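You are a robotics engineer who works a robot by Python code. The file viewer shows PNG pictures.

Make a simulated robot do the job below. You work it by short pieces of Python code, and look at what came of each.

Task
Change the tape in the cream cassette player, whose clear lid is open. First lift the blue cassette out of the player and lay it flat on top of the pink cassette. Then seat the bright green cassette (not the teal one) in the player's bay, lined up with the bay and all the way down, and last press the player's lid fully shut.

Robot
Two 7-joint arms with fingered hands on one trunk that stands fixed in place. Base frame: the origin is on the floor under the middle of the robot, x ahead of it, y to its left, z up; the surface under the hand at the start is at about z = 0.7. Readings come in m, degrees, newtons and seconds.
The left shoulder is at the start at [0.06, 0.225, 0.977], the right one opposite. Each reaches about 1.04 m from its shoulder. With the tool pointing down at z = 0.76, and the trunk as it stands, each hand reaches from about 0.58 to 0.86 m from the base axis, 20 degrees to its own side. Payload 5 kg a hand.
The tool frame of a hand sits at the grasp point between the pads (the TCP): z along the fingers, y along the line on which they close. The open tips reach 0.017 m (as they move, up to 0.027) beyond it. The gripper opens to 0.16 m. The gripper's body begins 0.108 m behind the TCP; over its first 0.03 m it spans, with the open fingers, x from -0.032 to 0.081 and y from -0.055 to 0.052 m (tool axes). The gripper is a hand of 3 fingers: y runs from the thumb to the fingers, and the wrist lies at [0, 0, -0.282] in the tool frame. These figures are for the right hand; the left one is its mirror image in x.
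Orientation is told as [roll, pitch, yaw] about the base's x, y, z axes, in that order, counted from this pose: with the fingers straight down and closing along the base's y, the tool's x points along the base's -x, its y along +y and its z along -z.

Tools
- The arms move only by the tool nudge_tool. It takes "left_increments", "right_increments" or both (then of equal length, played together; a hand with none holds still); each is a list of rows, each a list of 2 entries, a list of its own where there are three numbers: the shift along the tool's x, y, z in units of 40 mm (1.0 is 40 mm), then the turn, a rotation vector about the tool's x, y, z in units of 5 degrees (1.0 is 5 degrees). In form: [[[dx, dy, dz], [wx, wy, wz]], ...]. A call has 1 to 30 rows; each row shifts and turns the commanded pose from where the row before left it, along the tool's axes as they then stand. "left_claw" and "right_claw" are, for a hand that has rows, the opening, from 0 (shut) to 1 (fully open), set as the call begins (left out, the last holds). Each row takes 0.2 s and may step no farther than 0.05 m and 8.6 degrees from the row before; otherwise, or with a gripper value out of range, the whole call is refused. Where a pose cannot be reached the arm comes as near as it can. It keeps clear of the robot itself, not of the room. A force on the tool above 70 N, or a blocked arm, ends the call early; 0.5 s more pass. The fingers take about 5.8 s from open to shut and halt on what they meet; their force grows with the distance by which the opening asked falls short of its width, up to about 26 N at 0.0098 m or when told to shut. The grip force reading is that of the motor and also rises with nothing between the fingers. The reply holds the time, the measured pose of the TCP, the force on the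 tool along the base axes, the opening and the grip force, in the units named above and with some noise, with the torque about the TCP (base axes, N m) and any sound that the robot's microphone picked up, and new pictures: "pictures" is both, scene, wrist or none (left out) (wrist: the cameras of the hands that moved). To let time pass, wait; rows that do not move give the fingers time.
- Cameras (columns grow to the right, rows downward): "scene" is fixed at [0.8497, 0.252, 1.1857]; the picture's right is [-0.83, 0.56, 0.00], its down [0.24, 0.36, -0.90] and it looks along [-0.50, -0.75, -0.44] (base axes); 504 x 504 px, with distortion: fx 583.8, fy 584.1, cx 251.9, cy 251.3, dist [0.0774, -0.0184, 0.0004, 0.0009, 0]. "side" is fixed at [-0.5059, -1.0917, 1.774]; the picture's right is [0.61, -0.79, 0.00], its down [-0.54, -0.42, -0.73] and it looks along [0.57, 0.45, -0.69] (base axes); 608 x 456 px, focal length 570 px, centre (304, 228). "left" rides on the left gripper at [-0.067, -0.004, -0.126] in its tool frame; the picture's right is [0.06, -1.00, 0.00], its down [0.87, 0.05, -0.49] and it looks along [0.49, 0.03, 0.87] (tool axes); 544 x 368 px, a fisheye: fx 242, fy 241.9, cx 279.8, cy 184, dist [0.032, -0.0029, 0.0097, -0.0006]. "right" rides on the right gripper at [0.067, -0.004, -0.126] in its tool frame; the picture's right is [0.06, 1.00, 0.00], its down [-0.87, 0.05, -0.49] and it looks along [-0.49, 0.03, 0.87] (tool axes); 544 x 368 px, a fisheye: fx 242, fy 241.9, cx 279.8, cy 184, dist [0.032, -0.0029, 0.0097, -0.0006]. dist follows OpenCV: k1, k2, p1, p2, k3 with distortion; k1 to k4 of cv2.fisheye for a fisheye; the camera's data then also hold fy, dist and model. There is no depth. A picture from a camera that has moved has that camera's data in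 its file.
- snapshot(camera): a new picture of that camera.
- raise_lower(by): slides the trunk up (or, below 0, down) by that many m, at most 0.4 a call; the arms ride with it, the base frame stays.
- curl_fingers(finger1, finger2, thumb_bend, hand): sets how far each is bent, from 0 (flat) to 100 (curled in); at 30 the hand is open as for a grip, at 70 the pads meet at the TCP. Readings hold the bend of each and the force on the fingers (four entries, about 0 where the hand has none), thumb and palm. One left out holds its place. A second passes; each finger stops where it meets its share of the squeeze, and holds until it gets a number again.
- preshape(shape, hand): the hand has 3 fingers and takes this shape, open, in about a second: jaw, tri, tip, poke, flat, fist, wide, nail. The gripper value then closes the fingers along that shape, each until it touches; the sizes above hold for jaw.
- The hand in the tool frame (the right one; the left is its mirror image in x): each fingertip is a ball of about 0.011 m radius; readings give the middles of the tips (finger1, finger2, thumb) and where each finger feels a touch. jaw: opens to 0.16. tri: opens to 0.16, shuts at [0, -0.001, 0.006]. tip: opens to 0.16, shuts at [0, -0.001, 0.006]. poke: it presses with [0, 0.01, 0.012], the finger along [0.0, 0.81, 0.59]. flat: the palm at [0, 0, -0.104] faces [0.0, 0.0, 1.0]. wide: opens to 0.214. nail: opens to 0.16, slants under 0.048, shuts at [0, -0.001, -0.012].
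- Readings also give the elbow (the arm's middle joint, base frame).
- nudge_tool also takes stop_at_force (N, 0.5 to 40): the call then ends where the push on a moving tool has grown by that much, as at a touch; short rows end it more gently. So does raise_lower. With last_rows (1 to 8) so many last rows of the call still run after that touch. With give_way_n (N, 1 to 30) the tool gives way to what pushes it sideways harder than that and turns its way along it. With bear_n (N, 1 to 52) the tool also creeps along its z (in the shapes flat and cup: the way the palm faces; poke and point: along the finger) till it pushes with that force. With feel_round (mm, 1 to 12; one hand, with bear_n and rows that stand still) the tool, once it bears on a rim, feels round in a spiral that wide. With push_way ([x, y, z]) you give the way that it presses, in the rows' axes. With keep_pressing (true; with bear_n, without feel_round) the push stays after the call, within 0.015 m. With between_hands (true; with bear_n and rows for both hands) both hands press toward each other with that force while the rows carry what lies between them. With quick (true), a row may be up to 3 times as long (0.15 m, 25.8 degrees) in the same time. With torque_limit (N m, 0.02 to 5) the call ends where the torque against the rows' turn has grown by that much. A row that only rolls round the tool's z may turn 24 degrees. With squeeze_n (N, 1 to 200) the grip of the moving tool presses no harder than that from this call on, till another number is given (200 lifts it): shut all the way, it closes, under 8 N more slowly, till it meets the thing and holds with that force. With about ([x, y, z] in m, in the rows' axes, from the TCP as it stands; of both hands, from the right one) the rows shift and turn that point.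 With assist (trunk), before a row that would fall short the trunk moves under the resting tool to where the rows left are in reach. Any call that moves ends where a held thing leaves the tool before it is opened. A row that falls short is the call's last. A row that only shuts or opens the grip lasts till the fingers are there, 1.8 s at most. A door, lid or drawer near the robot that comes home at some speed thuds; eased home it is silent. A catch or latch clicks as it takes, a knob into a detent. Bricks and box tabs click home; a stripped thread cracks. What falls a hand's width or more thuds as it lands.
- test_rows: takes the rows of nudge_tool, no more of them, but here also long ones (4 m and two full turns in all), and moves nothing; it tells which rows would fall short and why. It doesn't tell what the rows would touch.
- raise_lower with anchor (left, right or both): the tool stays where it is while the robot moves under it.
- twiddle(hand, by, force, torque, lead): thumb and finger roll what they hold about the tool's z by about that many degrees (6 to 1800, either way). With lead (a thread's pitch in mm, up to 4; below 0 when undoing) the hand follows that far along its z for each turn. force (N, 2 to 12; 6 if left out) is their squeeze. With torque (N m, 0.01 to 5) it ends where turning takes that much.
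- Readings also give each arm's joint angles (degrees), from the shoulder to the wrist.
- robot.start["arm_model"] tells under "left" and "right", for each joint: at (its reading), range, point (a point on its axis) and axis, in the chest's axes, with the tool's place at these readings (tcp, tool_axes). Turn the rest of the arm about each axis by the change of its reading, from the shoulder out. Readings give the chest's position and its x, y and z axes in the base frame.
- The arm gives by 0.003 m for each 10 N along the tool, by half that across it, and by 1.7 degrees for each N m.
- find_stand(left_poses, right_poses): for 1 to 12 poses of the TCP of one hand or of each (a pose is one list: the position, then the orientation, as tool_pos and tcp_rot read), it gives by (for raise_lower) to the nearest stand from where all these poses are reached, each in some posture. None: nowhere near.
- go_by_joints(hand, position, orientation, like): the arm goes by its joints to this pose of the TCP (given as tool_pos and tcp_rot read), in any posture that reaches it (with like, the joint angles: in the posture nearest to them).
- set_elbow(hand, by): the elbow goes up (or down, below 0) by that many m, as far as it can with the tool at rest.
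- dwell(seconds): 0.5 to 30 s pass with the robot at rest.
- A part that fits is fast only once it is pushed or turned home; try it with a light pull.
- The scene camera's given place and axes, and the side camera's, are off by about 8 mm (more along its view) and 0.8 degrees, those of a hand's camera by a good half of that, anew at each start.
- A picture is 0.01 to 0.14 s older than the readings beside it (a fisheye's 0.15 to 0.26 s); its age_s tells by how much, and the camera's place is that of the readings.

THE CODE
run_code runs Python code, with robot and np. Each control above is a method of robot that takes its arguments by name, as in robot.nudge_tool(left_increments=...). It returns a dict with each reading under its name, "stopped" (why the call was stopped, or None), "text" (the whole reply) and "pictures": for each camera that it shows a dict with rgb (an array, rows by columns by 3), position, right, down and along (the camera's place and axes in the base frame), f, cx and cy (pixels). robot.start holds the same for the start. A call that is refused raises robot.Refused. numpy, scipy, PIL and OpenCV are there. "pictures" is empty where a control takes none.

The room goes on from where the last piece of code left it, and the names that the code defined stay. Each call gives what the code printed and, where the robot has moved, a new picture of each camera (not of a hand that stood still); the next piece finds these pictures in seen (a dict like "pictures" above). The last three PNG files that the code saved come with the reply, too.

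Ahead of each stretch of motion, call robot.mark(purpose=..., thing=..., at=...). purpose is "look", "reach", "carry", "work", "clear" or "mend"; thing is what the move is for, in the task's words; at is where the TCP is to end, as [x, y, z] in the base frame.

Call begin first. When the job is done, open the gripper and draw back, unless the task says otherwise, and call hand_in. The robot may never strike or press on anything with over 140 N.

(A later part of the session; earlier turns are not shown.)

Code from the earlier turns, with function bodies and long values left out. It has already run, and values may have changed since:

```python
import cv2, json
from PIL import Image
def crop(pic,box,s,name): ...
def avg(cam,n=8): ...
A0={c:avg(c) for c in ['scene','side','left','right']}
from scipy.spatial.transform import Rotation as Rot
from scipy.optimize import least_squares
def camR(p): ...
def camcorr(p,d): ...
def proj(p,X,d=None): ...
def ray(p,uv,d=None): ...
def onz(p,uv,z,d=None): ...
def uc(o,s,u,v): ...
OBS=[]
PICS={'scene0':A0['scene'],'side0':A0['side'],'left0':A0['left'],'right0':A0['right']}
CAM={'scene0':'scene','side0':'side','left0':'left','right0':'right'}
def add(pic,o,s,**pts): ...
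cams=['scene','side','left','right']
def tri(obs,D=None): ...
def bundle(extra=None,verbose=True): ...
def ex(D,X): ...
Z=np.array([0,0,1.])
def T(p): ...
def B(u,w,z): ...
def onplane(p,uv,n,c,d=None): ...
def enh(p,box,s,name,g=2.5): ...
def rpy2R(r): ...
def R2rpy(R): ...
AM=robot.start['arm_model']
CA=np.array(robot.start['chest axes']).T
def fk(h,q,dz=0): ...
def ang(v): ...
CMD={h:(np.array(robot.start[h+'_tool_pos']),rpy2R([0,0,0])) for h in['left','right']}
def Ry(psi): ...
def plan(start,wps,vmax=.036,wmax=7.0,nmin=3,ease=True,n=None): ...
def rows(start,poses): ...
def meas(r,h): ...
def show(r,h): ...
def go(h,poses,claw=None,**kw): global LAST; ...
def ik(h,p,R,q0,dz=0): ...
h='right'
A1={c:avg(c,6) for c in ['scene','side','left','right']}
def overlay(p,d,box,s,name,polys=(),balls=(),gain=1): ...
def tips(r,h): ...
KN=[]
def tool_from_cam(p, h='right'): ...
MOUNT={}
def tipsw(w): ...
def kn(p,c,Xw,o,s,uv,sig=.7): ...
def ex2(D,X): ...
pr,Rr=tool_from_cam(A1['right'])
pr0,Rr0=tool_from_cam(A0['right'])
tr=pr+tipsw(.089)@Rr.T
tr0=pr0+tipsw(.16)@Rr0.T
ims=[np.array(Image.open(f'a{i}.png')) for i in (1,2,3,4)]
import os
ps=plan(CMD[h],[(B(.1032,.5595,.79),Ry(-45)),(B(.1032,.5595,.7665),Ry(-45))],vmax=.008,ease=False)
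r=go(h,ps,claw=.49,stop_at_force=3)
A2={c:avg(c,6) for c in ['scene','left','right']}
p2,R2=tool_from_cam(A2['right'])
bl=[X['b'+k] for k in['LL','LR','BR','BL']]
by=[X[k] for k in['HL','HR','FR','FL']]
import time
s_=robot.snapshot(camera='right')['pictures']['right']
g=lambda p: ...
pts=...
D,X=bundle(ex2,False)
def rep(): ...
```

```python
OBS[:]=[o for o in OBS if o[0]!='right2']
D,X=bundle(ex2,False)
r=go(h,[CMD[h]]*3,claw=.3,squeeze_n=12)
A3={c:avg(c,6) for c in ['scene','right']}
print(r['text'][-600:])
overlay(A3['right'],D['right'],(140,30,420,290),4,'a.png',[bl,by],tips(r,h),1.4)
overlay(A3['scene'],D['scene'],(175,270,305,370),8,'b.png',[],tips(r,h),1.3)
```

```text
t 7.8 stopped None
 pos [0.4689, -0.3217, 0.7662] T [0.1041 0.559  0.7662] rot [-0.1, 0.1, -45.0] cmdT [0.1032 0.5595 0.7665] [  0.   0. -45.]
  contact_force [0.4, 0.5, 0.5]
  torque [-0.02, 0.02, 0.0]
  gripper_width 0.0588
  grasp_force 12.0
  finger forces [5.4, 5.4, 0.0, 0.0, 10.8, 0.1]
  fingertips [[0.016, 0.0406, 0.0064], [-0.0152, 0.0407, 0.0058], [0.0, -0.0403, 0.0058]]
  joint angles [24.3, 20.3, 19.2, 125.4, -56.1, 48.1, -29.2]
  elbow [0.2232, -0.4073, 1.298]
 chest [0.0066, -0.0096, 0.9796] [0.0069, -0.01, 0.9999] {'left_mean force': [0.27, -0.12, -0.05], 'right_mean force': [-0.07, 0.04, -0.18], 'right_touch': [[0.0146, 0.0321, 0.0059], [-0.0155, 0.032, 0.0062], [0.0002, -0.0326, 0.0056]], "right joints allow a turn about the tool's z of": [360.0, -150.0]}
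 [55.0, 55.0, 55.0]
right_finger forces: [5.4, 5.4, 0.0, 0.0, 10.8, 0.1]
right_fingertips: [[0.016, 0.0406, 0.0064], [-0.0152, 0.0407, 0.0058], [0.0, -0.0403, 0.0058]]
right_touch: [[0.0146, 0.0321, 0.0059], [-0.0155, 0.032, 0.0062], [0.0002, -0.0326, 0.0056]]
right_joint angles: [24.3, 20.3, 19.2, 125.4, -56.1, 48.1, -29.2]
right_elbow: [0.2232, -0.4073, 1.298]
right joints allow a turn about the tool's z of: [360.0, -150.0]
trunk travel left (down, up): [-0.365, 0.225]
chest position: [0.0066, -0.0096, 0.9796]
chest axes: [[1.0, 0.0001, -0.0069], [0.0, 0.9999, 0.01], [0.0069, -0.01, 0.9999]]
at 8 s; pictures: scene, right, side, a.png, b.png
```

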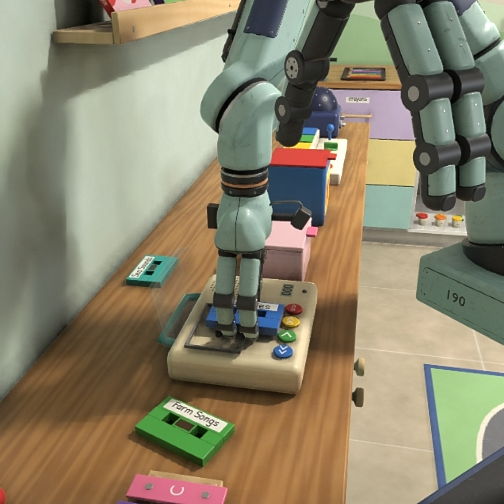

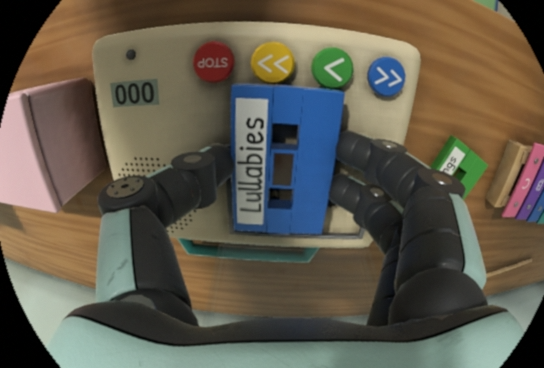

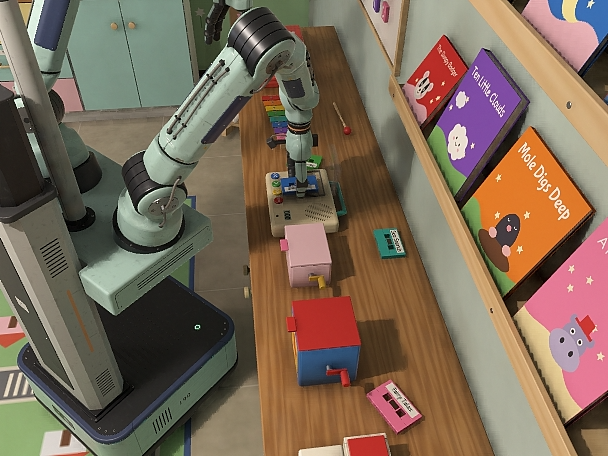

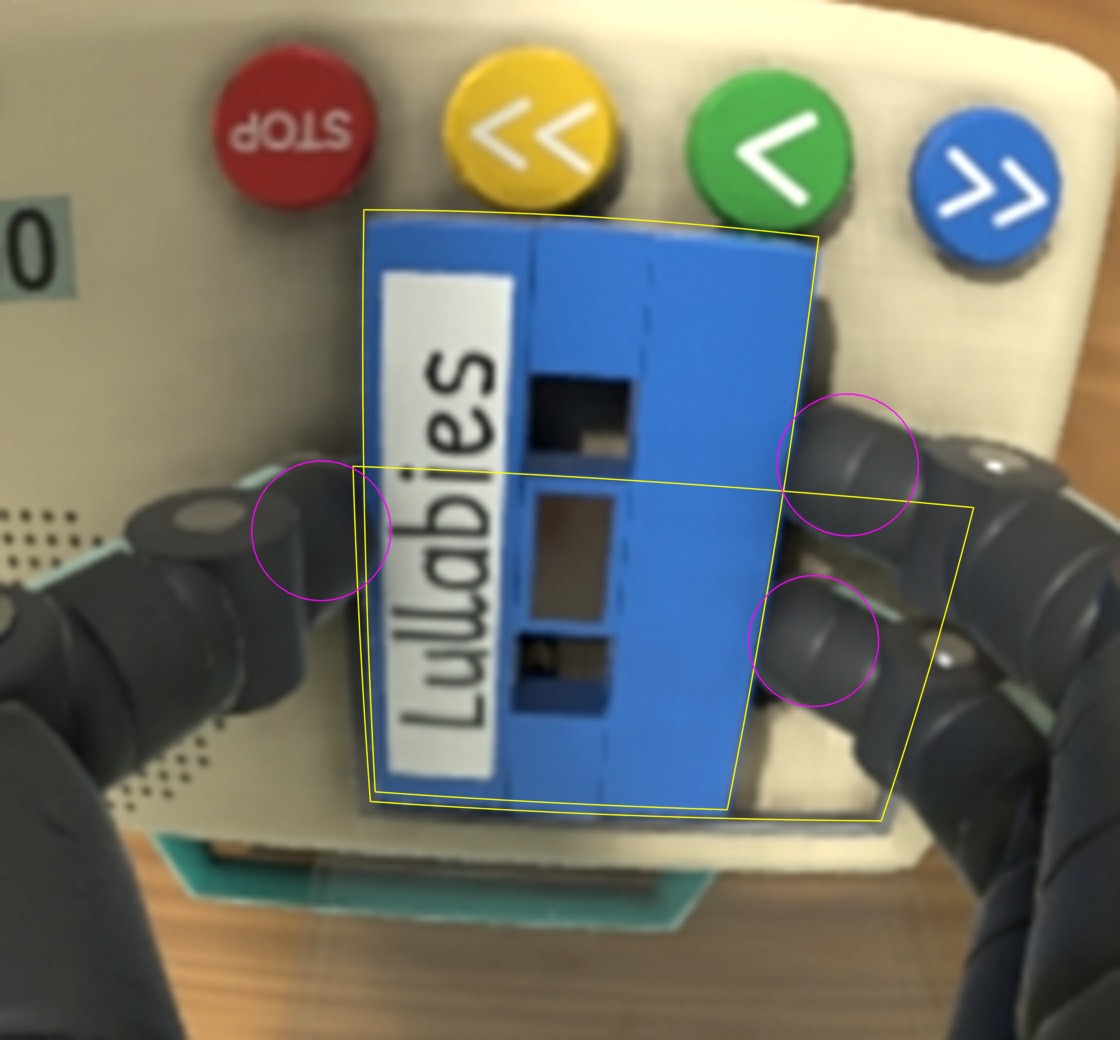

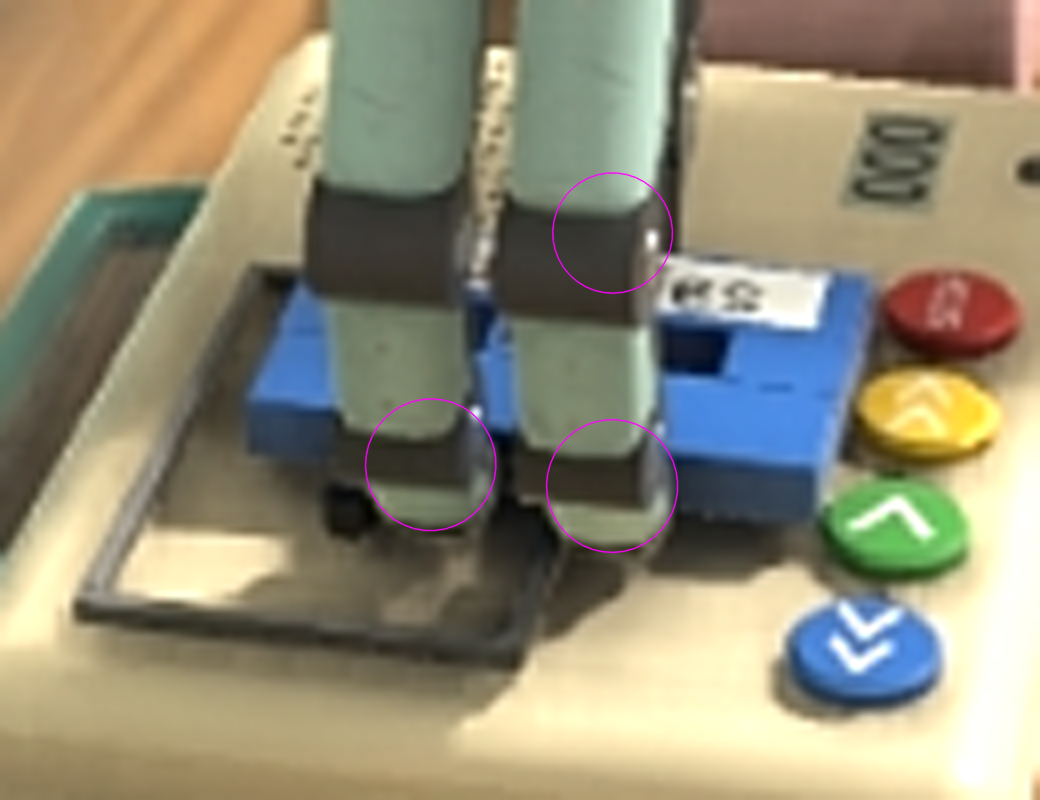

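```python
def axes_at(h,q):
    m=AM[h]; R=np.eye(3); out=[]
    for i in range(7):
        a=np.array(m['axis'][i]); a/=np.linalg.norm(a); out.append(CA@R@a)
        R=R@Rot.from_rotvec(a*np.radians(q[i]-m['at'][i])).as_matrix()
    return np.array(out)
q=np.array(r['right_joint angles'])
print('now a5,a6',T(axes_at(h,q)[4:6]))
print('pink a5,a6',T(axes_at(h,[75,29,-22,70,-7,73,-99])[4:6]))
print('start a5,a6',T(axes_at(h,robot.start['right_joint angles'])[4:6]))
def wr(q,p):
    w=p+.282*Z; a=axes_at(h,q); o=[]
    e1=a[4]; e2=np.cross(a[5],e1); t=np.linspace(0,2*np.pi,24)[:-1]
    for d in(-.05,.05): o.append(w+d*a[5]+.04*(np.outer(np.cos(t),e1)+np.outer(np.sin(t),e2)))
    o.append([w,w+.1*a[5]]); return o
overlay(seen['scene'],D['scene'],(160,20,330,240),4,'a.png',wr(q,meas(r,h)[0]))
overlay(seen['side'],D['side'],(230,0,350,170),5,'b.png',wr(q,meas(r,h)[0]))
overlay(A0['side'],D['side'],(200,0,350,130),5,'c.png',wr(robot.start['right_joint angles'],meas(robot.start,h)[0]))
```

```text
now a5,a6 [[ 0.6302  0.1974 -0.7509]
 [ 0.4205 -0.7502 -0.5104]]
pink a5,a6 [[-0.6965  0.5555 -0.4543]
 [ 0.2637  0.8321 -0.488 ]]
start a5,a6 [[ 0.3961  0.9063 -0.1479]
 [ 0.8597  0.0943 -0.5021]]
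at 8 s; pictures: a.png, b.png, c.png
```

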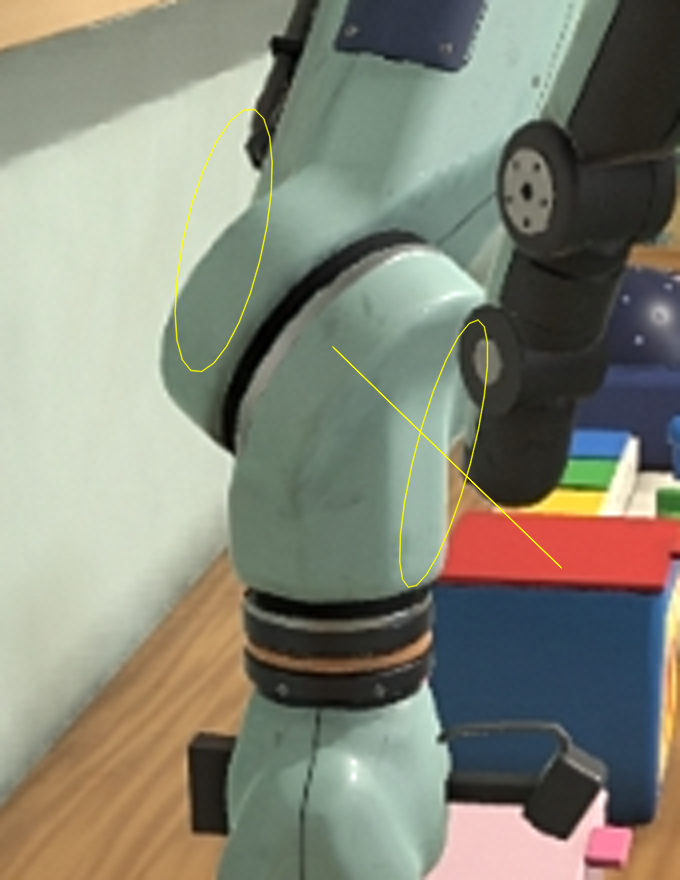

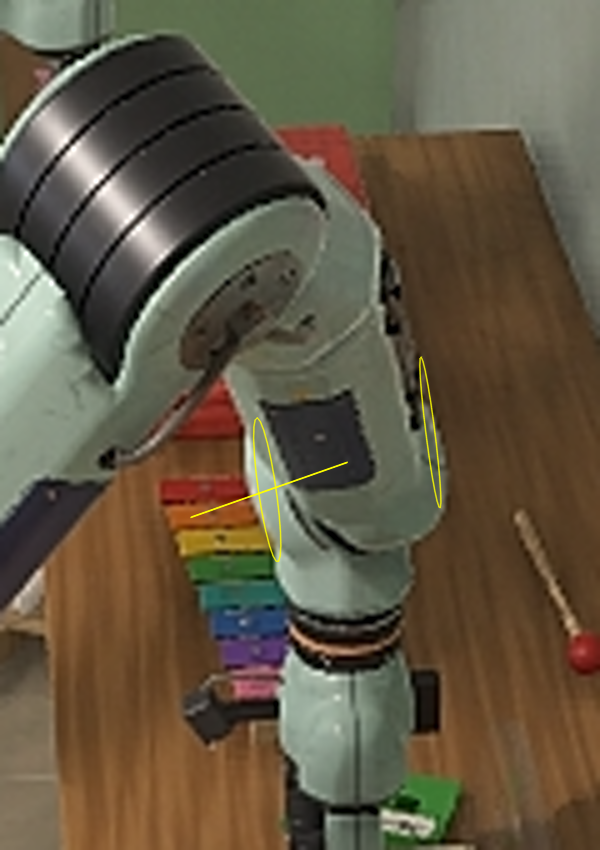

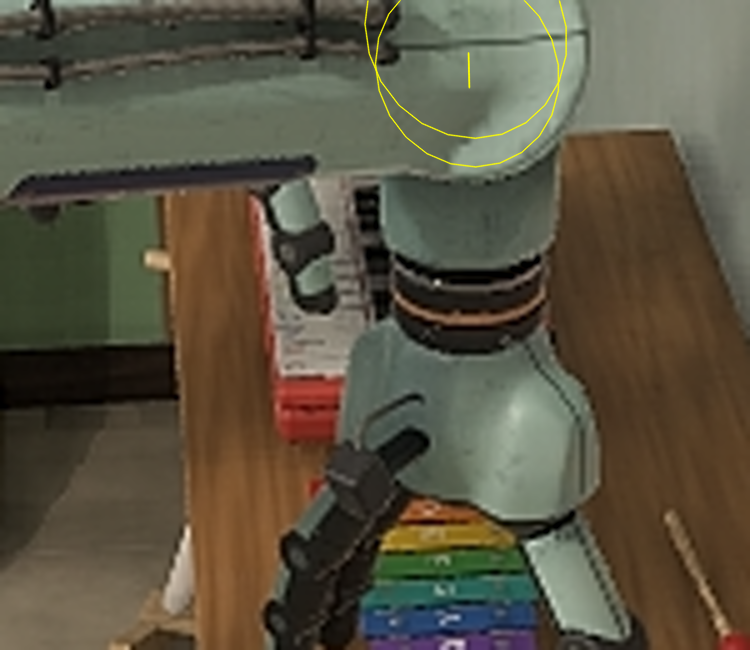

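```python
pc=(X['pLL']+X['pBR'])/2; print(T(pc))
robot.mark(purpose='carry',thing='blue cassette',at=B(-.56,.676,.725).tolist())
p0=T(CMD[h][0])
ps=plan(CMD[h],[(B(p0[0]-.001,p0[1],.805),Ry(-45)),(B(0.0,.562,.87),Ry(-54)),(B(-.22,.585,.895),Ry(-76)),(B(-.45,.63,.895),Ry(-100)),(B(-.553,.658,.85),Ry(-108.5)),(B(-.561,.674,.762),Ry(-108.5))],vmax=.036)
print(len(ps)); print(T(np.array([p for p,_ in ps])))
r=go(h,ps+[ps[-1]]*2)
A4={c:avg(c,6) for c in ['scene','side','left','right']}
pk=[X['pLL'],X['pLR'],X['pBR'],X['pLL']+X['pBR']-X['pLR']]
overlay(A4['right'],D['right'],(140,30,420,290),4,'a.png',[pk],[],1.3)
overlay(A4['scene'],D['scene'],(140,240,330,400),6,'b.png',[],[],1.1)
overlay(A4['side'],D['side'],(340,340,470,456),8,'c.png',[pk],[],1.1)
```

```text
[-0.5598  0.6758  0.709 ]
26
[[ 0.1032  0.5595  0.7743]
 [ 0.1026  0.5595  0.7961]
 [ 0.0944  0.5596  0.8224]
 [ 0.0657  0.5602  0.8448]
 [ 0.0278  0.5611  0.8619]
 [-0.0069  0.5623  0.8715]
 [-0.0396  0.5642  0.8779]
 [-0.0736  0.5671  0.8835]
 [-0.1085  0.5708  0.8881]
 [-0.1439  0.575   0.8917]
 [-0.1792  0.5795  0.894 ]
 [-0.2141  0.5842  0.895 ]
 [-0.2486  0.5892  0.895 ]
 [-0.2833  0.595   0.895 ]
 [-0.3181  0.6014  0.895 ]
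 [-0.3527  0.6084  0.895 ]
 [-0.387   0.6157  0.895 ]
 [-0.4206  0.6232  0.895 ]
 [-0.4534  0.6308  0.8949]
 [-0.491   0.6392  0.8883]
 [-0.528   0.6481  0.8734]
 [-0.5511  0.6564  0.8544]
 [-0.5568  0.6633  0.8304]
 [-0.5601  0.6696  0.7952]
 [-0.5609  0.6729  0.7706]
 [-0.561   0.674   0.762 ]]
t 13.8 stopped None
 pos [0.0796, -0.8734, 0.7629] T [-0.5613  0.6739  0.7629] rot [-0.2, 0.0, -108.5] cmdT [-0.561  0.674  0.762] [   0.     0.  -108.5]
  contact_force [0.3, -0.3, -0.2]
  torque [0.03, -0.02, 0.01]
  gripper_width 0.0595
  grasp_force 12.4
  finger forces [5.4, 5.4, 0.1, 0.1, 10.7, 0.0]
  fingertips [[0.016, 0.0406, 0.0064], [-0.0148, 0.0402, 0.0056], [0.0, -0.0403, 0.0058]]
  joint angles [75.4, 29.0, -20.6, 76.4, -4.8, 65.5, -96.7]
  elbow [0.1047, -0.5486, 1.2148]
 chest [0.0066, -0.0098, 0.98] [0.0069, -0.0102, 0.9999] {'left_mean force': [0.08, -0.14, 0.23], 'right_mean force': [0.03, -0.18, -0.38], 'right_touch': [[0.0148, 0.0326, 0.0056], [-0.015, 0.032, 0.0063], [0.0001, -0.0316, 0.0047]], "right joints allow a turn about the tool's z of": [350.0, -90.0]}
at 14 s; pictures: scene, right, side, a.png, b.png, c.png
```

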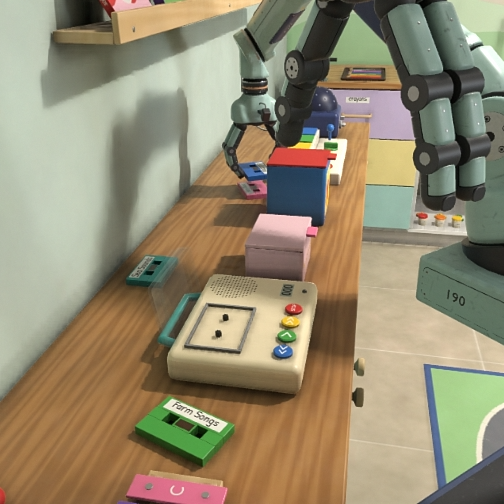

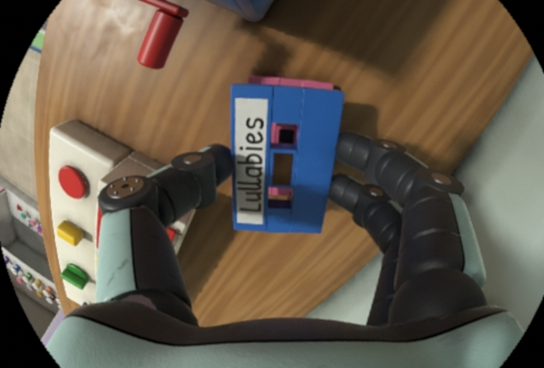

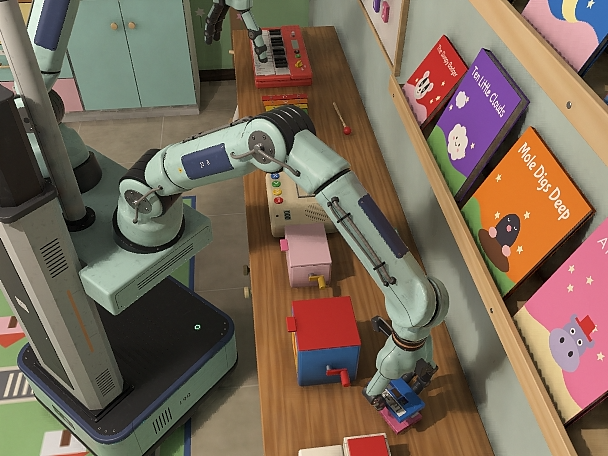

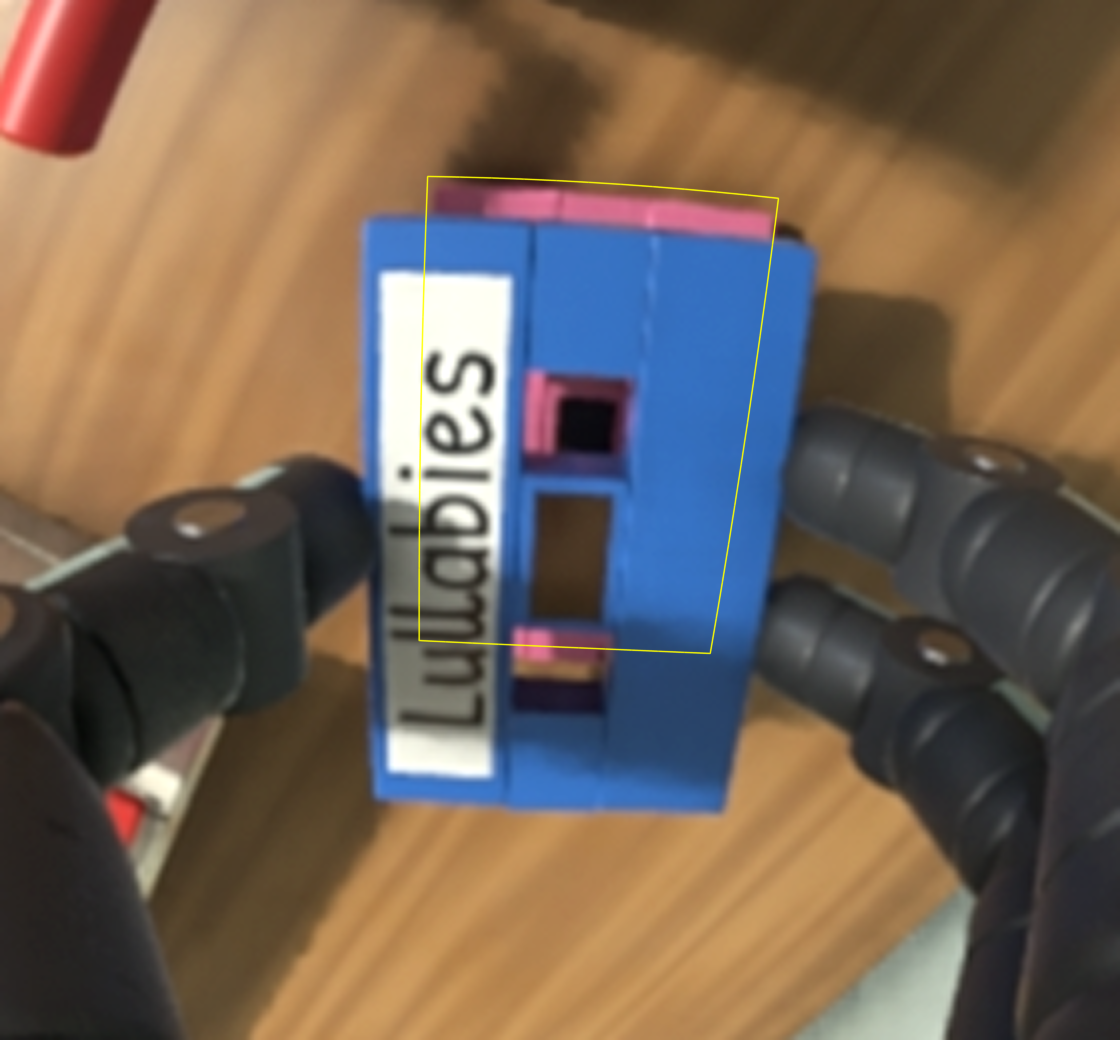

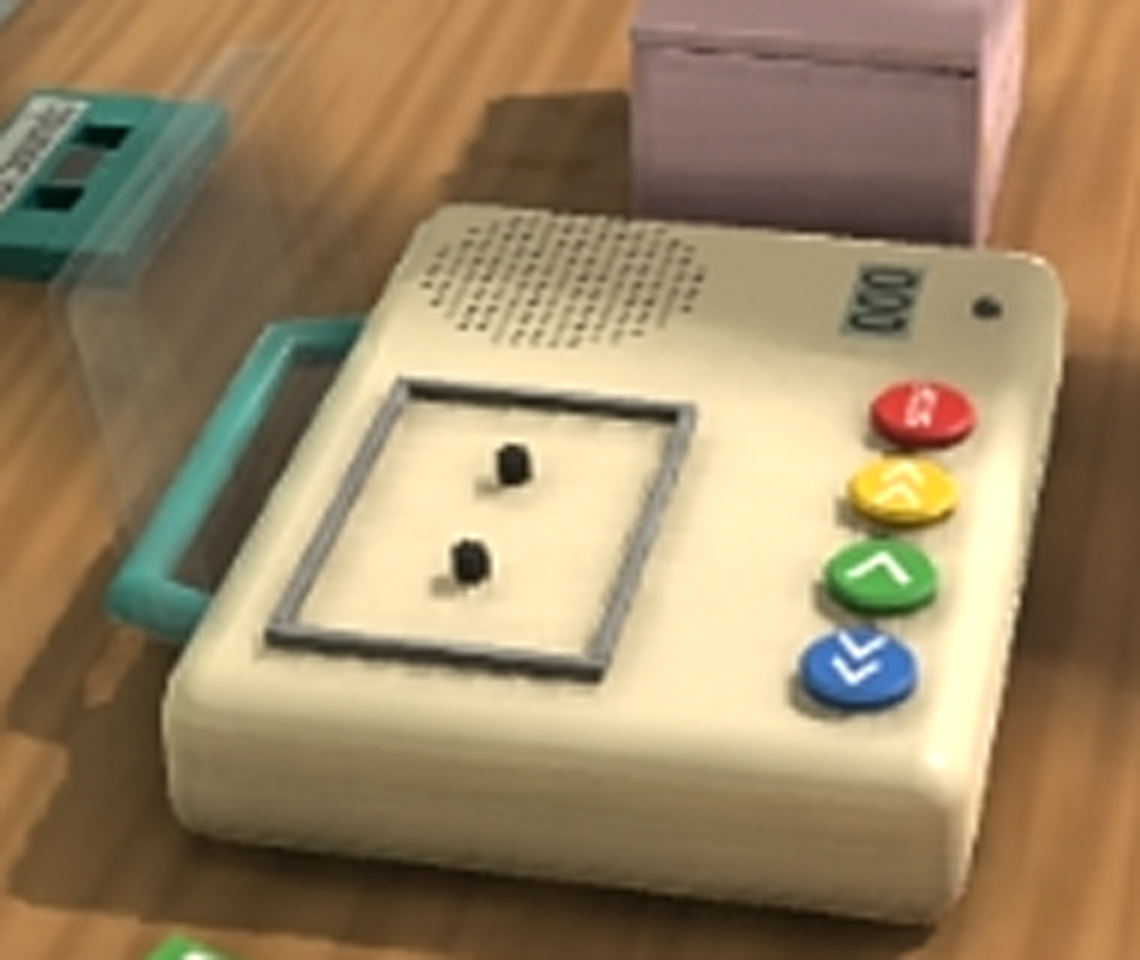

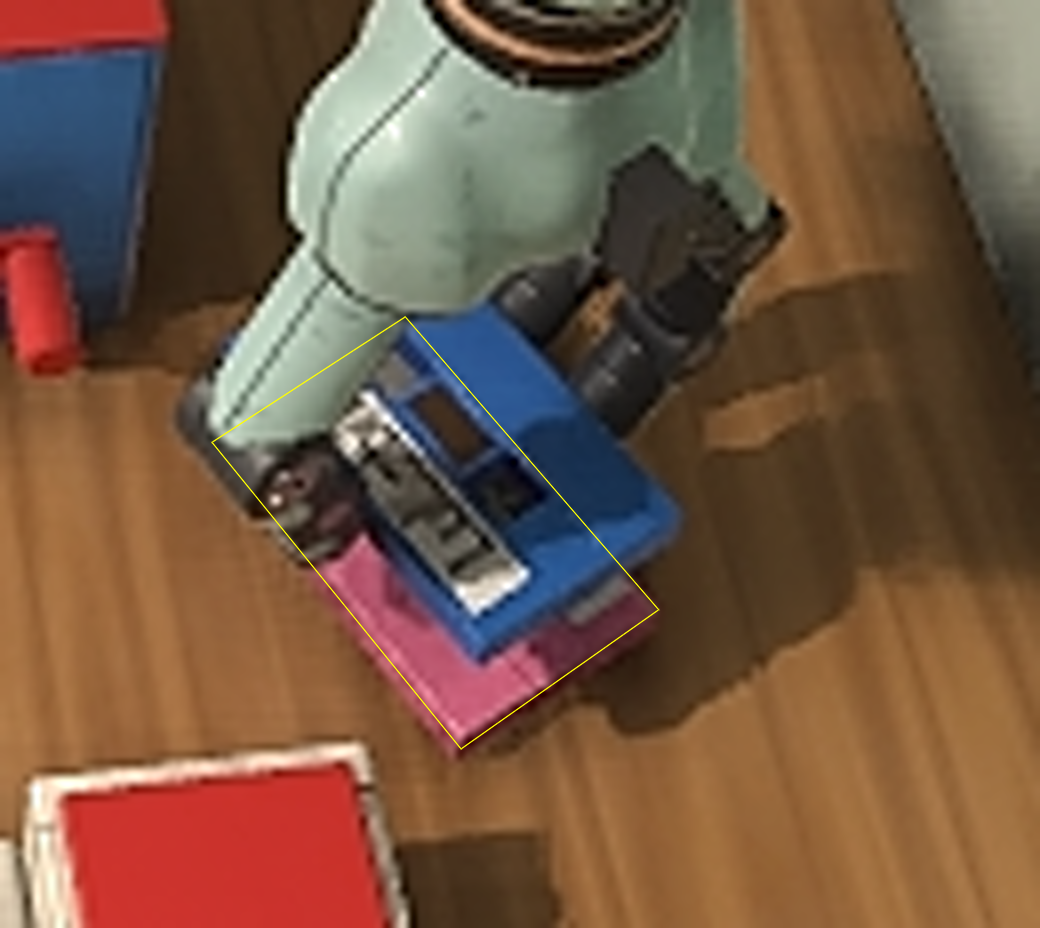

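```python
RECT=np.array([[.05,-.032,0],[.05,.032,0],[-.05,.032,0],[-.05,-.032,0]])
def fitrect(p,uvs,c0,Rg,model=RECT,d=None):
    def f(x): return (proj(p,x[:3]+model@(Rg@Rot.from_rotvec(x[3:]).as_matrix()).T,d)-uvs).ravel()
    s=least_squares(f,np.r_[c0,0,0,0]); return s.x[:3],np.degrees(s.x[3:]),s.fun
p4,R4=tool_from_cam(A4['right']); print(T(p4),R2rpy(R4))
c,rv,res=fitrect(A4['right'],np.array([uc((140,30),4,*a) for a in [(362,218),(817,250),(724,811),(376,797)]]),p4,R4,d=D['right'])
print('blue in tool',R4.T@(c-p4),rv,res)
for z in(.706,.709,.712):
    Q=onz(A4['right'],[uc((140,30),4,*a) for a in [(434,183),(776,209),(560,663),(587,425)]],z,D['right'])
    print(z,(Q-p4)@R4)
print('bay',T(onz(A4['scene'],[uc((140,240),6,*a) for a in [(513,455),(470,552)]],.751,D['scene'])),T(onz(A4['scene'],[uc((140,240),6,*a) for a in [(514,476),(471,574)]],.744,D['scene'])))
```

```text
[-0.5618  0.6732  0.7624] [   0.054    -0.0759 -108.5061]
blue in tool [-0.0031  0.0002  0.0049] [ 0.5523 -1.1598 -0.2556] [ 0.0649  0.1936  0.0684 -0.1894 -0.0572  0.0234 -0.0864 -0.0297]
0.706 [[ 0.0484 -0.0282  0.0563]
 [ 0.0484  0.0366  0.0564]
 [-0.0551  0.0023  0.0565]
 [ 0.0017  0.004   0.0564]]
0.709 [[ 0.0486 -0.0279  0.0533]
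 [ 0.0487  0.0359  0.0534]
 [-0.0533  0.0021  0.0535]
 [ 0.0026  0.0038  0.0534]]
0.712 [[ 0.0488 -0.0275  0.0503]
 [ 0.0489  0.0352  0.0504]
 [-0.0514  0.002   0.0505]
 [ 0.0036  0.0037  0.0504]]
bay [[0.1011 0.5895 0.751 ]
 [0.1431 0.5895 0.751 ]] [[0.0993 0.5899 0.744 ]
 [0.1416 0.5898 0.744 ]]
at 14 s; pictures: none, as the robot has not moved
```

```python
p,R=CMD[h]
Rt=R@Rot.from_rotvec([0,np.radians(1.4),0]).as_matrix()
a=p+R@np.array([.0014,.0038,0])
ps=plan(CMD[h],[(a-.02*Z,Rt),(a-.029*Z,Rt)],vmax=.005,ease=False)
ps+=[(a-z*Z,Rt) for z in (.032,.034,.0355,.037,.0385,.04,.0415,.043)]
r=go(h,ps,stop_at_force=3)
print(r['text'][:300])
A5={c:avg(c,4) for c in ['scene','side','right']}
overlay(A5['scene'],D['scene'],(215,150,295,215),12,'b.png',[],[],1.1)
overlay(A5['side'],D['side'],(340,340,470,456),8,'c.png',[],[],1.1)
```

```text
t 16.9 stopped stopped in row 13 (right hand): the force on the tool changed by as much as was asked; the commanded pose now lies on the row's line, as far along as the tool got
 pos [0.0837, -0.8701, 0.7262] T [-0.5561  0.6744  0.7262] rot [0.1, 1.2, -108.5] cmdT [-0.5581  0.6768  0.719 ] [   0.     1.4 -108.5]
  contact_force [1.5, -0.1, 0.4]
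  torque [-0.02, -0.05, 0.02]
  gripper_width 0.0595
  grasp_force 12.6
  finger forces [5.6, 5.5, 0.0, 0.0, 10.8, 0.1]
  fingertips [[0.016, 0.0406, 0.0064], [-0.0148, 0.0402, 0.0056], [0.0, -0.0403, 0.0058]]
  joint angles [76.5, 32.4, -19.4, 76.0, -2.8, 63.5, -96.7]
  elbow [0.1038, -0.5604, 1.1925]
 chest [0.0066, -0.0097, 0.98] [0.0068, -0.0101, 0.9999] {'right_touch': [[0.0153, 0.032, 0.0062], [-0.0143, 0.0311, 0.0063], [-0.0002, -0.0315, 0.0054]], "right joints allow a turn about the tool's z of": [340.0, -90.0], 'stopped in row 13 (right hand)': "the force on the tool changed by as much as was asked; the commanded pose now lies on the row's line, as far along as the tool got"}
time_s: 16.9
left_tool_pos: [0.5298, -0.0586, 1.0656]
left_tcp_rot: [-0.1, 0.2, 0.0]
left_contact_force: [0.0, -0.4, -1.0]
left_torque: [0.02, 0.0, 0.01]
left_gripper_width: 0.1599
left_grasp_force: 0.0
left_shape: jaw
left_bend: [30.0, 30.0, 30.0]
left_finger forces: [0.0, 0.0, 0.0, 0.0, 0.0, 0.0]
at 17 s; pictures: scene, right, side, b.png, c.png
```

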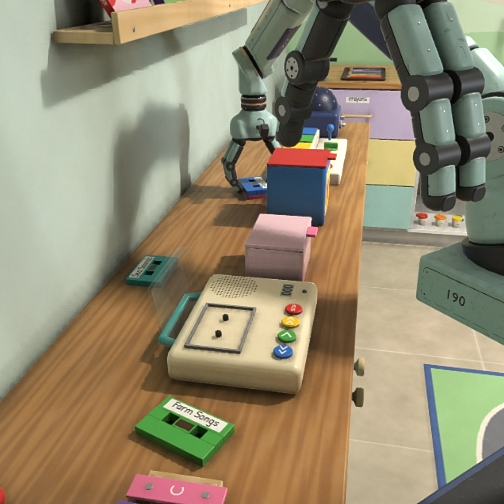

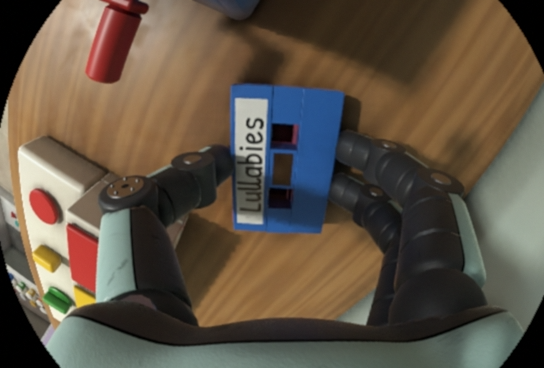

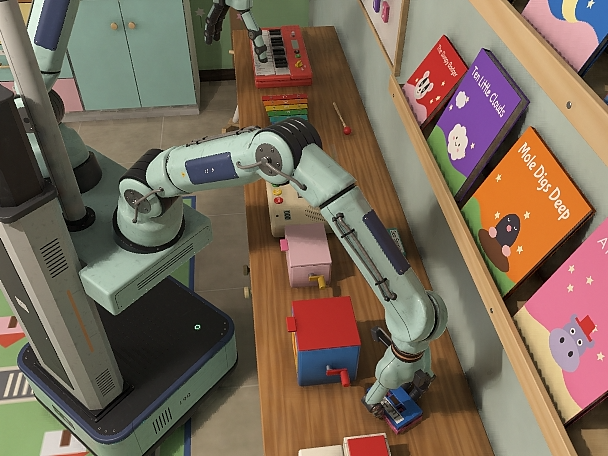

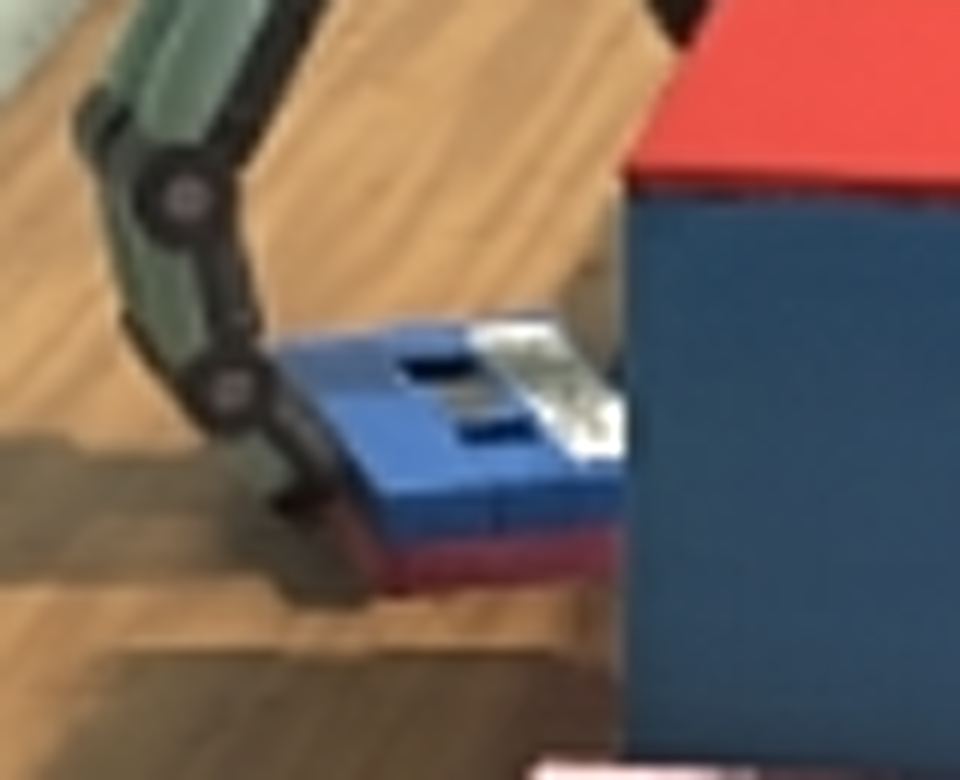

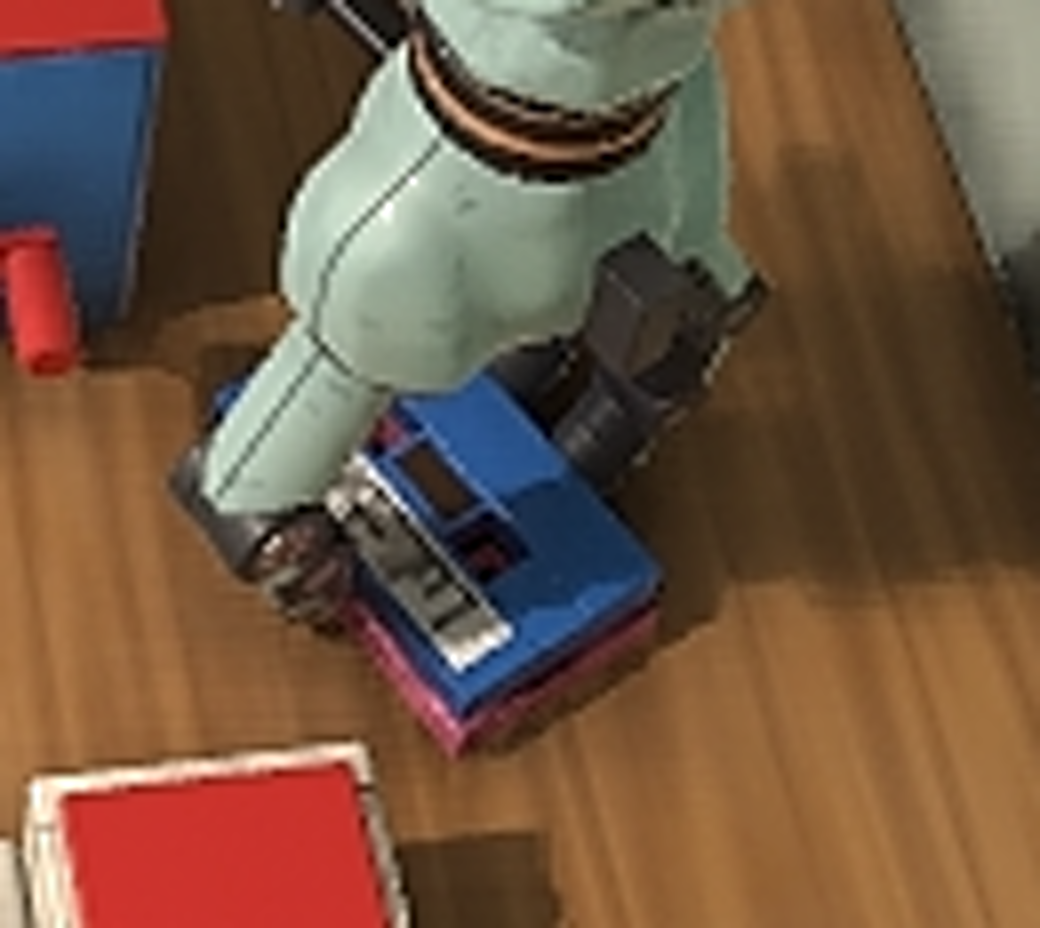

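```python
robot.mark(purpose='clear',thing='blue cassette',at=(CMD[h][0]+.05*Z).tolist())
r=go(h,[CMD[h]],claw=.5)
gc=np.mean([X['g'+k] for k in['LL','LR','BL','BR']],0); print(T(gc),ang(X['gLR']+X['gBR']-X['gLL']-X['gBL']),ang(X['gLL']+X['gLR']-X['gBL']-X['gBR']))
p0=T(CMD[h][0])
ps=plan(CMD[h],[(B(p0[0],p0[1]-.001,.77),Ry(-108.5)),(B(-.54,.658,.855),Ry(-110)),(B(-.44,.63,.895),Ry(-114)),(B(-.2,.60,.90),Ry(-126)),(B(.1,.598,.89),Ry(-144)),(B(.245,.598,.855),Ry(-154)),(B(.2807,.5964,.775),Ry(-155.7))],vmax=.038)
print(len(ps))
print(robot.test_rows(right_increments=rows(CMD[h],ps))['text'])
pl,Rl=meas(r,'left')
LH=np.array([[0,-.093,.005],[0,-.088,-.02],[0,-.075,-.05],[0,-.04,-.11],[0,0,-.16],[-.067,0,-.126],[0,0,-.28]])@Rl.T+pl
q=np.array(r['right_joint angles'])
for p,R in ps+[(B(.2807,.5964,.716),Ry(-155.7))]:
    q,e=ik(h,p-[.007,-.011,0],R,q); pts=fk(h,q)[2]+[.007,-.011,0]
    S=np.vstack([np.linspace(pts[3],pts[5],20),np.linspace(pts[5],p,20)])
    print(T(p),q.round(0),round(np.linalg.norm(S[:,None]-LH[None],axis=2).min(),3))
print('xylo',T(onz(A0['scene'],[(150,470),(222,480)],.715,D['scene'])),T(onz(A0['scene'],[(135,474),(227,487)],.725,D['scene'])))
```

```text
t 18.2 stopped None
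 pos [0.0835, -0.8701, 0.7258] T [-0.5562  0.6743  0.7258] rot [0.0, 1.3, -108.5] cmdT [-0.5561  0.6744  0.7262] [   0.     1.4 -108.5]
  contact_force [0.8, 0.5, -0.5]
  torque [0.0, 0.0, 0.01]
  gripper_width 0.0794
  grasp_force 0.1
  finger forces [0.1, 0.1, 0.1, 0.0, 0.0, 0.0]
  fingertips [[0.0158, 0.0501, 0.0057], [-0.0153, 0.0494, 0.0062], [0.0001, -0.0515, 0.0044]]
  joint angles [76.4, 32.5, -19.5, 76.0, -2.9, 63.5, -96.6]
  elbow [0.1038, -0.5604, 1.1925]
 chest [0.0066, -0.0098, 0.98] [0.0069, -0.0102, 0.9999] {'left_mean force': [-0.25, -0.14, -0.11], 'right_mean force': [0.1, 0.13, 0.52], "right joints allow a turn about the tool's z of": [340.0, -90.0]}
[0.2807 0.5963 0.709 ] 114.20952071122892 -155.30733492029103
30
every row is in reach
right fingertips at the last pose, as now bent (base frame): [[0.655, -0.265, 0.768], [0.628, -0.277, 0.768], [0.599, -0.178, 0.769]]
[-0.5561  0.6744  0.7337] [ 76.  32. -20.  77.  -3.  64. -96.] 0.605
[-0.5561  0.6739  0.7559] [ 75.  30. -20.  77.  -5.  65. -96.] 0.602
[-0.5547  0.6713  0.7942] [ 74.  26. -21.  77.  -7.  68. -96.] 0.598
[-0.5477  0.6642  0.8336] [ 73.  22. -22.  78. -10.  72. -96.] 0.594
[-0.5365  0.656   0.8598] [ 72.  19. -22.  80. -12.  74. -95.] 0.59
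[-0.5086  0.6463  0.8778] [ 69.  14. -23.  85. -14.  73. -90.] 0.582
[-0.4692  0.6361  0.8907] [ 65.   8. -22.  92. -18.  71. -83.] 0.577
[-0.4317  0.6285  0.8954] [ 62.   4. -20.  98. -21.  69. -75.] 0.575
[-0.3962  0.6221  0.8968] [ 59.   1. -18. 103. -23.  67. -67.] 0.574
[-0.3598  0.6159  0.8979] [ 57.  -2. -15. 108. -26.  65. -58.] 0.571
[-0.3229  0.6103  0.8988] [ 55.  -5. -12. 112. -28.  64. -49.] 0.569
[-0.2855  0.6056  0.8994] [ 53.  -7.  -8. 115. -30.  63. -41.] 0.555
[-0.2482  0.6022  0.8998] [ 52.  -8.  -4. 118. -32.  63. -32.] 0.53
[-0.211   0.6002  0.9   ] [ 50.  -8.   0. 120. -33.  63. -24.] 0.493
[-0.174   0.5997  0.8999] [ 48.  -8.   4. 121. -34.  63. -15.] 0.457
[-0.137   0.5993  0.8995] [ 46.  -7.   8. 122. -35.  63.  -6.] 0.421
[-0.0998  0.5989  0.8988] [ 44.  -6.  12. 122. -37.  63.   3.] 0.386
[-0.0626  0.5986  0.8978] [ 41.  -3.  15. 122. -38.  64.  12.] 0.35
[-0.0254  0.5984  0.8965] [ 38.  -1.  18. 121. -40.  65.  21.] 0.315
[0.0116 0.5982 0.8949] [ 35.   3.  21. 119. -43.  66.  30.] 0.281
[0.0485 0.5981 0.8931] [ 32.   6.  22. 117. -45.  67.  38.] 0.248
[0.0852 0.598  0.8909] [ 28.  10.  23. 114. -47.  68.  45.] 0.216
[0.1228 0.598  0.888 ] [ 24.  14.  24. 111. -50.  70.  52.] 0.186
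[0.1636 0.598  0.8821] [ 20.  19.  24. 107. -52.  71.  59.] 0.156
[0.2028 0.598  0.873 ] [ 16.  24.  23. 103. -54.  72.  64.] 0.133
[0.2348 0.598  0.8611] [ 13.  28.  23. 100. -55.  73.  69.] 0.121
[0.2561 0.5979 0.8431] [ 11.  32.  22.  98. -56.  72.  73.] 0.116
[0.2723 0.5971 0.8087] [ 10.  36.  21.  97. -57.  68.  77.] 0.114
[0.2791 0.5966 0.7836] [ 10.  39.  20.  97. -58.  66.  80.] 0.109
[0.2807 0.5964 0.775 ] [ 10.  39.  20.  97. -58.  65.  81.] 0.107
[0.2807 0.5964 0.716 ] [ 11.  44.  18.  98. -61.  58.  86.] 0.111
xylo [[0.3582 0.6102 0.715 ]
 [0.3573 0.5319 0.715 ]] [[0.375  0.6194 0.725 ]
 [0.374  0.5223 0.725 ]]
at 18 s; pictures: scene, right, side
```

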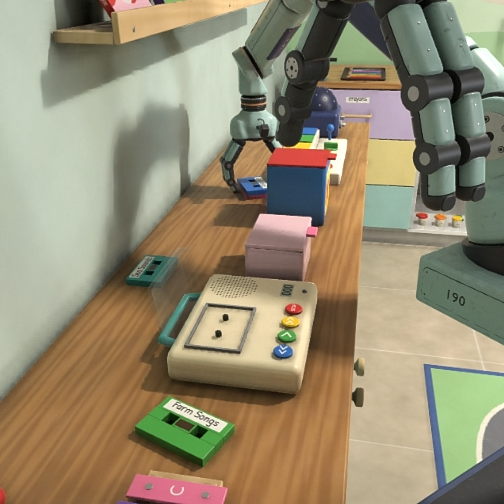

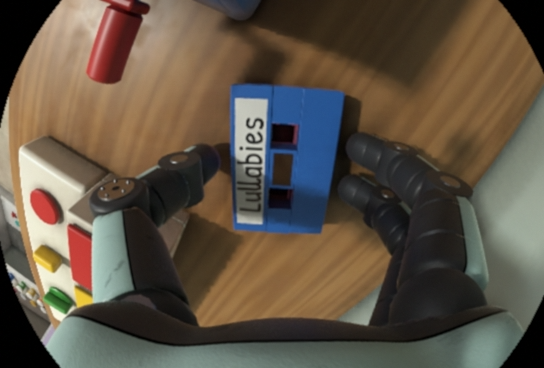

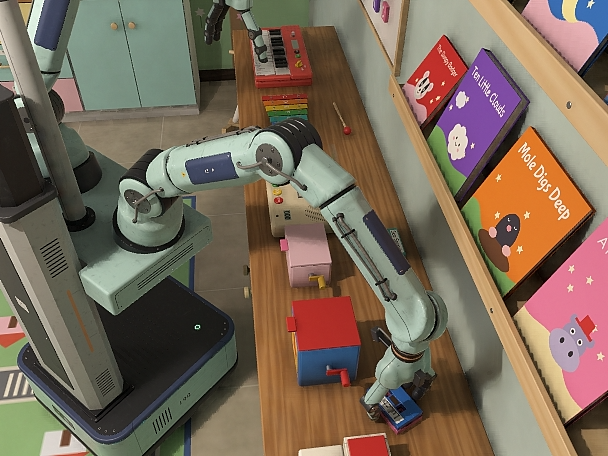

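```python
robot.mark(purpose='reach',thing='bright green cassette',at=B(.2807,.5964,.715).tolist())
ps=plan(CMD[h],[(B(p0[0],p0[1]-.001,.77),Ry(-108.5)),(B(-.545,.658,.86),Ry(-110)),(B(-.44,.63,.895),Ry(-114)),(B(-.2,.60,.90),Ry(-126)),(B(.1,.598,.895),Ry(-144)),(B(.255,.598,.865),Ry(-154)),(B(.2807,.5964,.765),Ry(-155.7))],vmax=.038,n=28)
print(max(np.linalg.norm(a[0]) for a in rows(CMD[h],ps))*.04)
r=go(h,ps+[ps[-1]]*2,claw=.74)
A6={c:avg(c,6) for c in ['scene','side','left','right']}
p6,R6=tool_from_cam(A6['right']); print(T(p6),R2rpy(R6))
gr=[X['g'+k] for k in['LL','LR','BR','BL']]
overlay(A6['right'],D['right'],(150,50,430,230),4,'a.png',[gr],[],1.3)
overlay(A6['side'],D['side'],(340,340,470,456),8,'c.png',[],[],1.1)
```

```text
0.04852781839677782
t 24.4 stopped None
 pos [0.6195, -0.2232, 0.7638] T [0.2802 0.5959 0.7638] rot [0.0, 0.0, -155.6] cmdT [0.2807 0.5964 0.765 ] [   0.     0.  -155.7]
  contact_force [0.4, -1.3, 0.3]
  torque [0.03, -0.02, -0.01]
  gripper_width 0.1155
  grasp_force 0.1
  finger forces [0.0, 0.0, 0.1, 0.0, 0.1, 0.0]
  fingertips [[0.0147, 0.0694, 0.0072], [-0.0154, 0.069, 0.0068], [0.0006, -0.0713, 0.0048]]
  joint angles [8.2, 39.6, 16.8, 97.4, -57.2, 62.5, 81.0]
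  elbow [0.3475, -0.3482, 1.2369]
 chest [0.0071, -0.0108, 0.9806] [0.0068, -0.01, 0.9999] {'left_mean force': [-0.11, 0.6, -0.36], 'right_mean force': [0.22, -0.29, -0.16], "right joints allow a turn about the tool's z of": [140.0, -250.0]}
[0.2797 0.5968 0.7639] [   0.1689    0.0095 -155.6385]
at 24 s; pictures: scene, right, side, a.png, c.png
```

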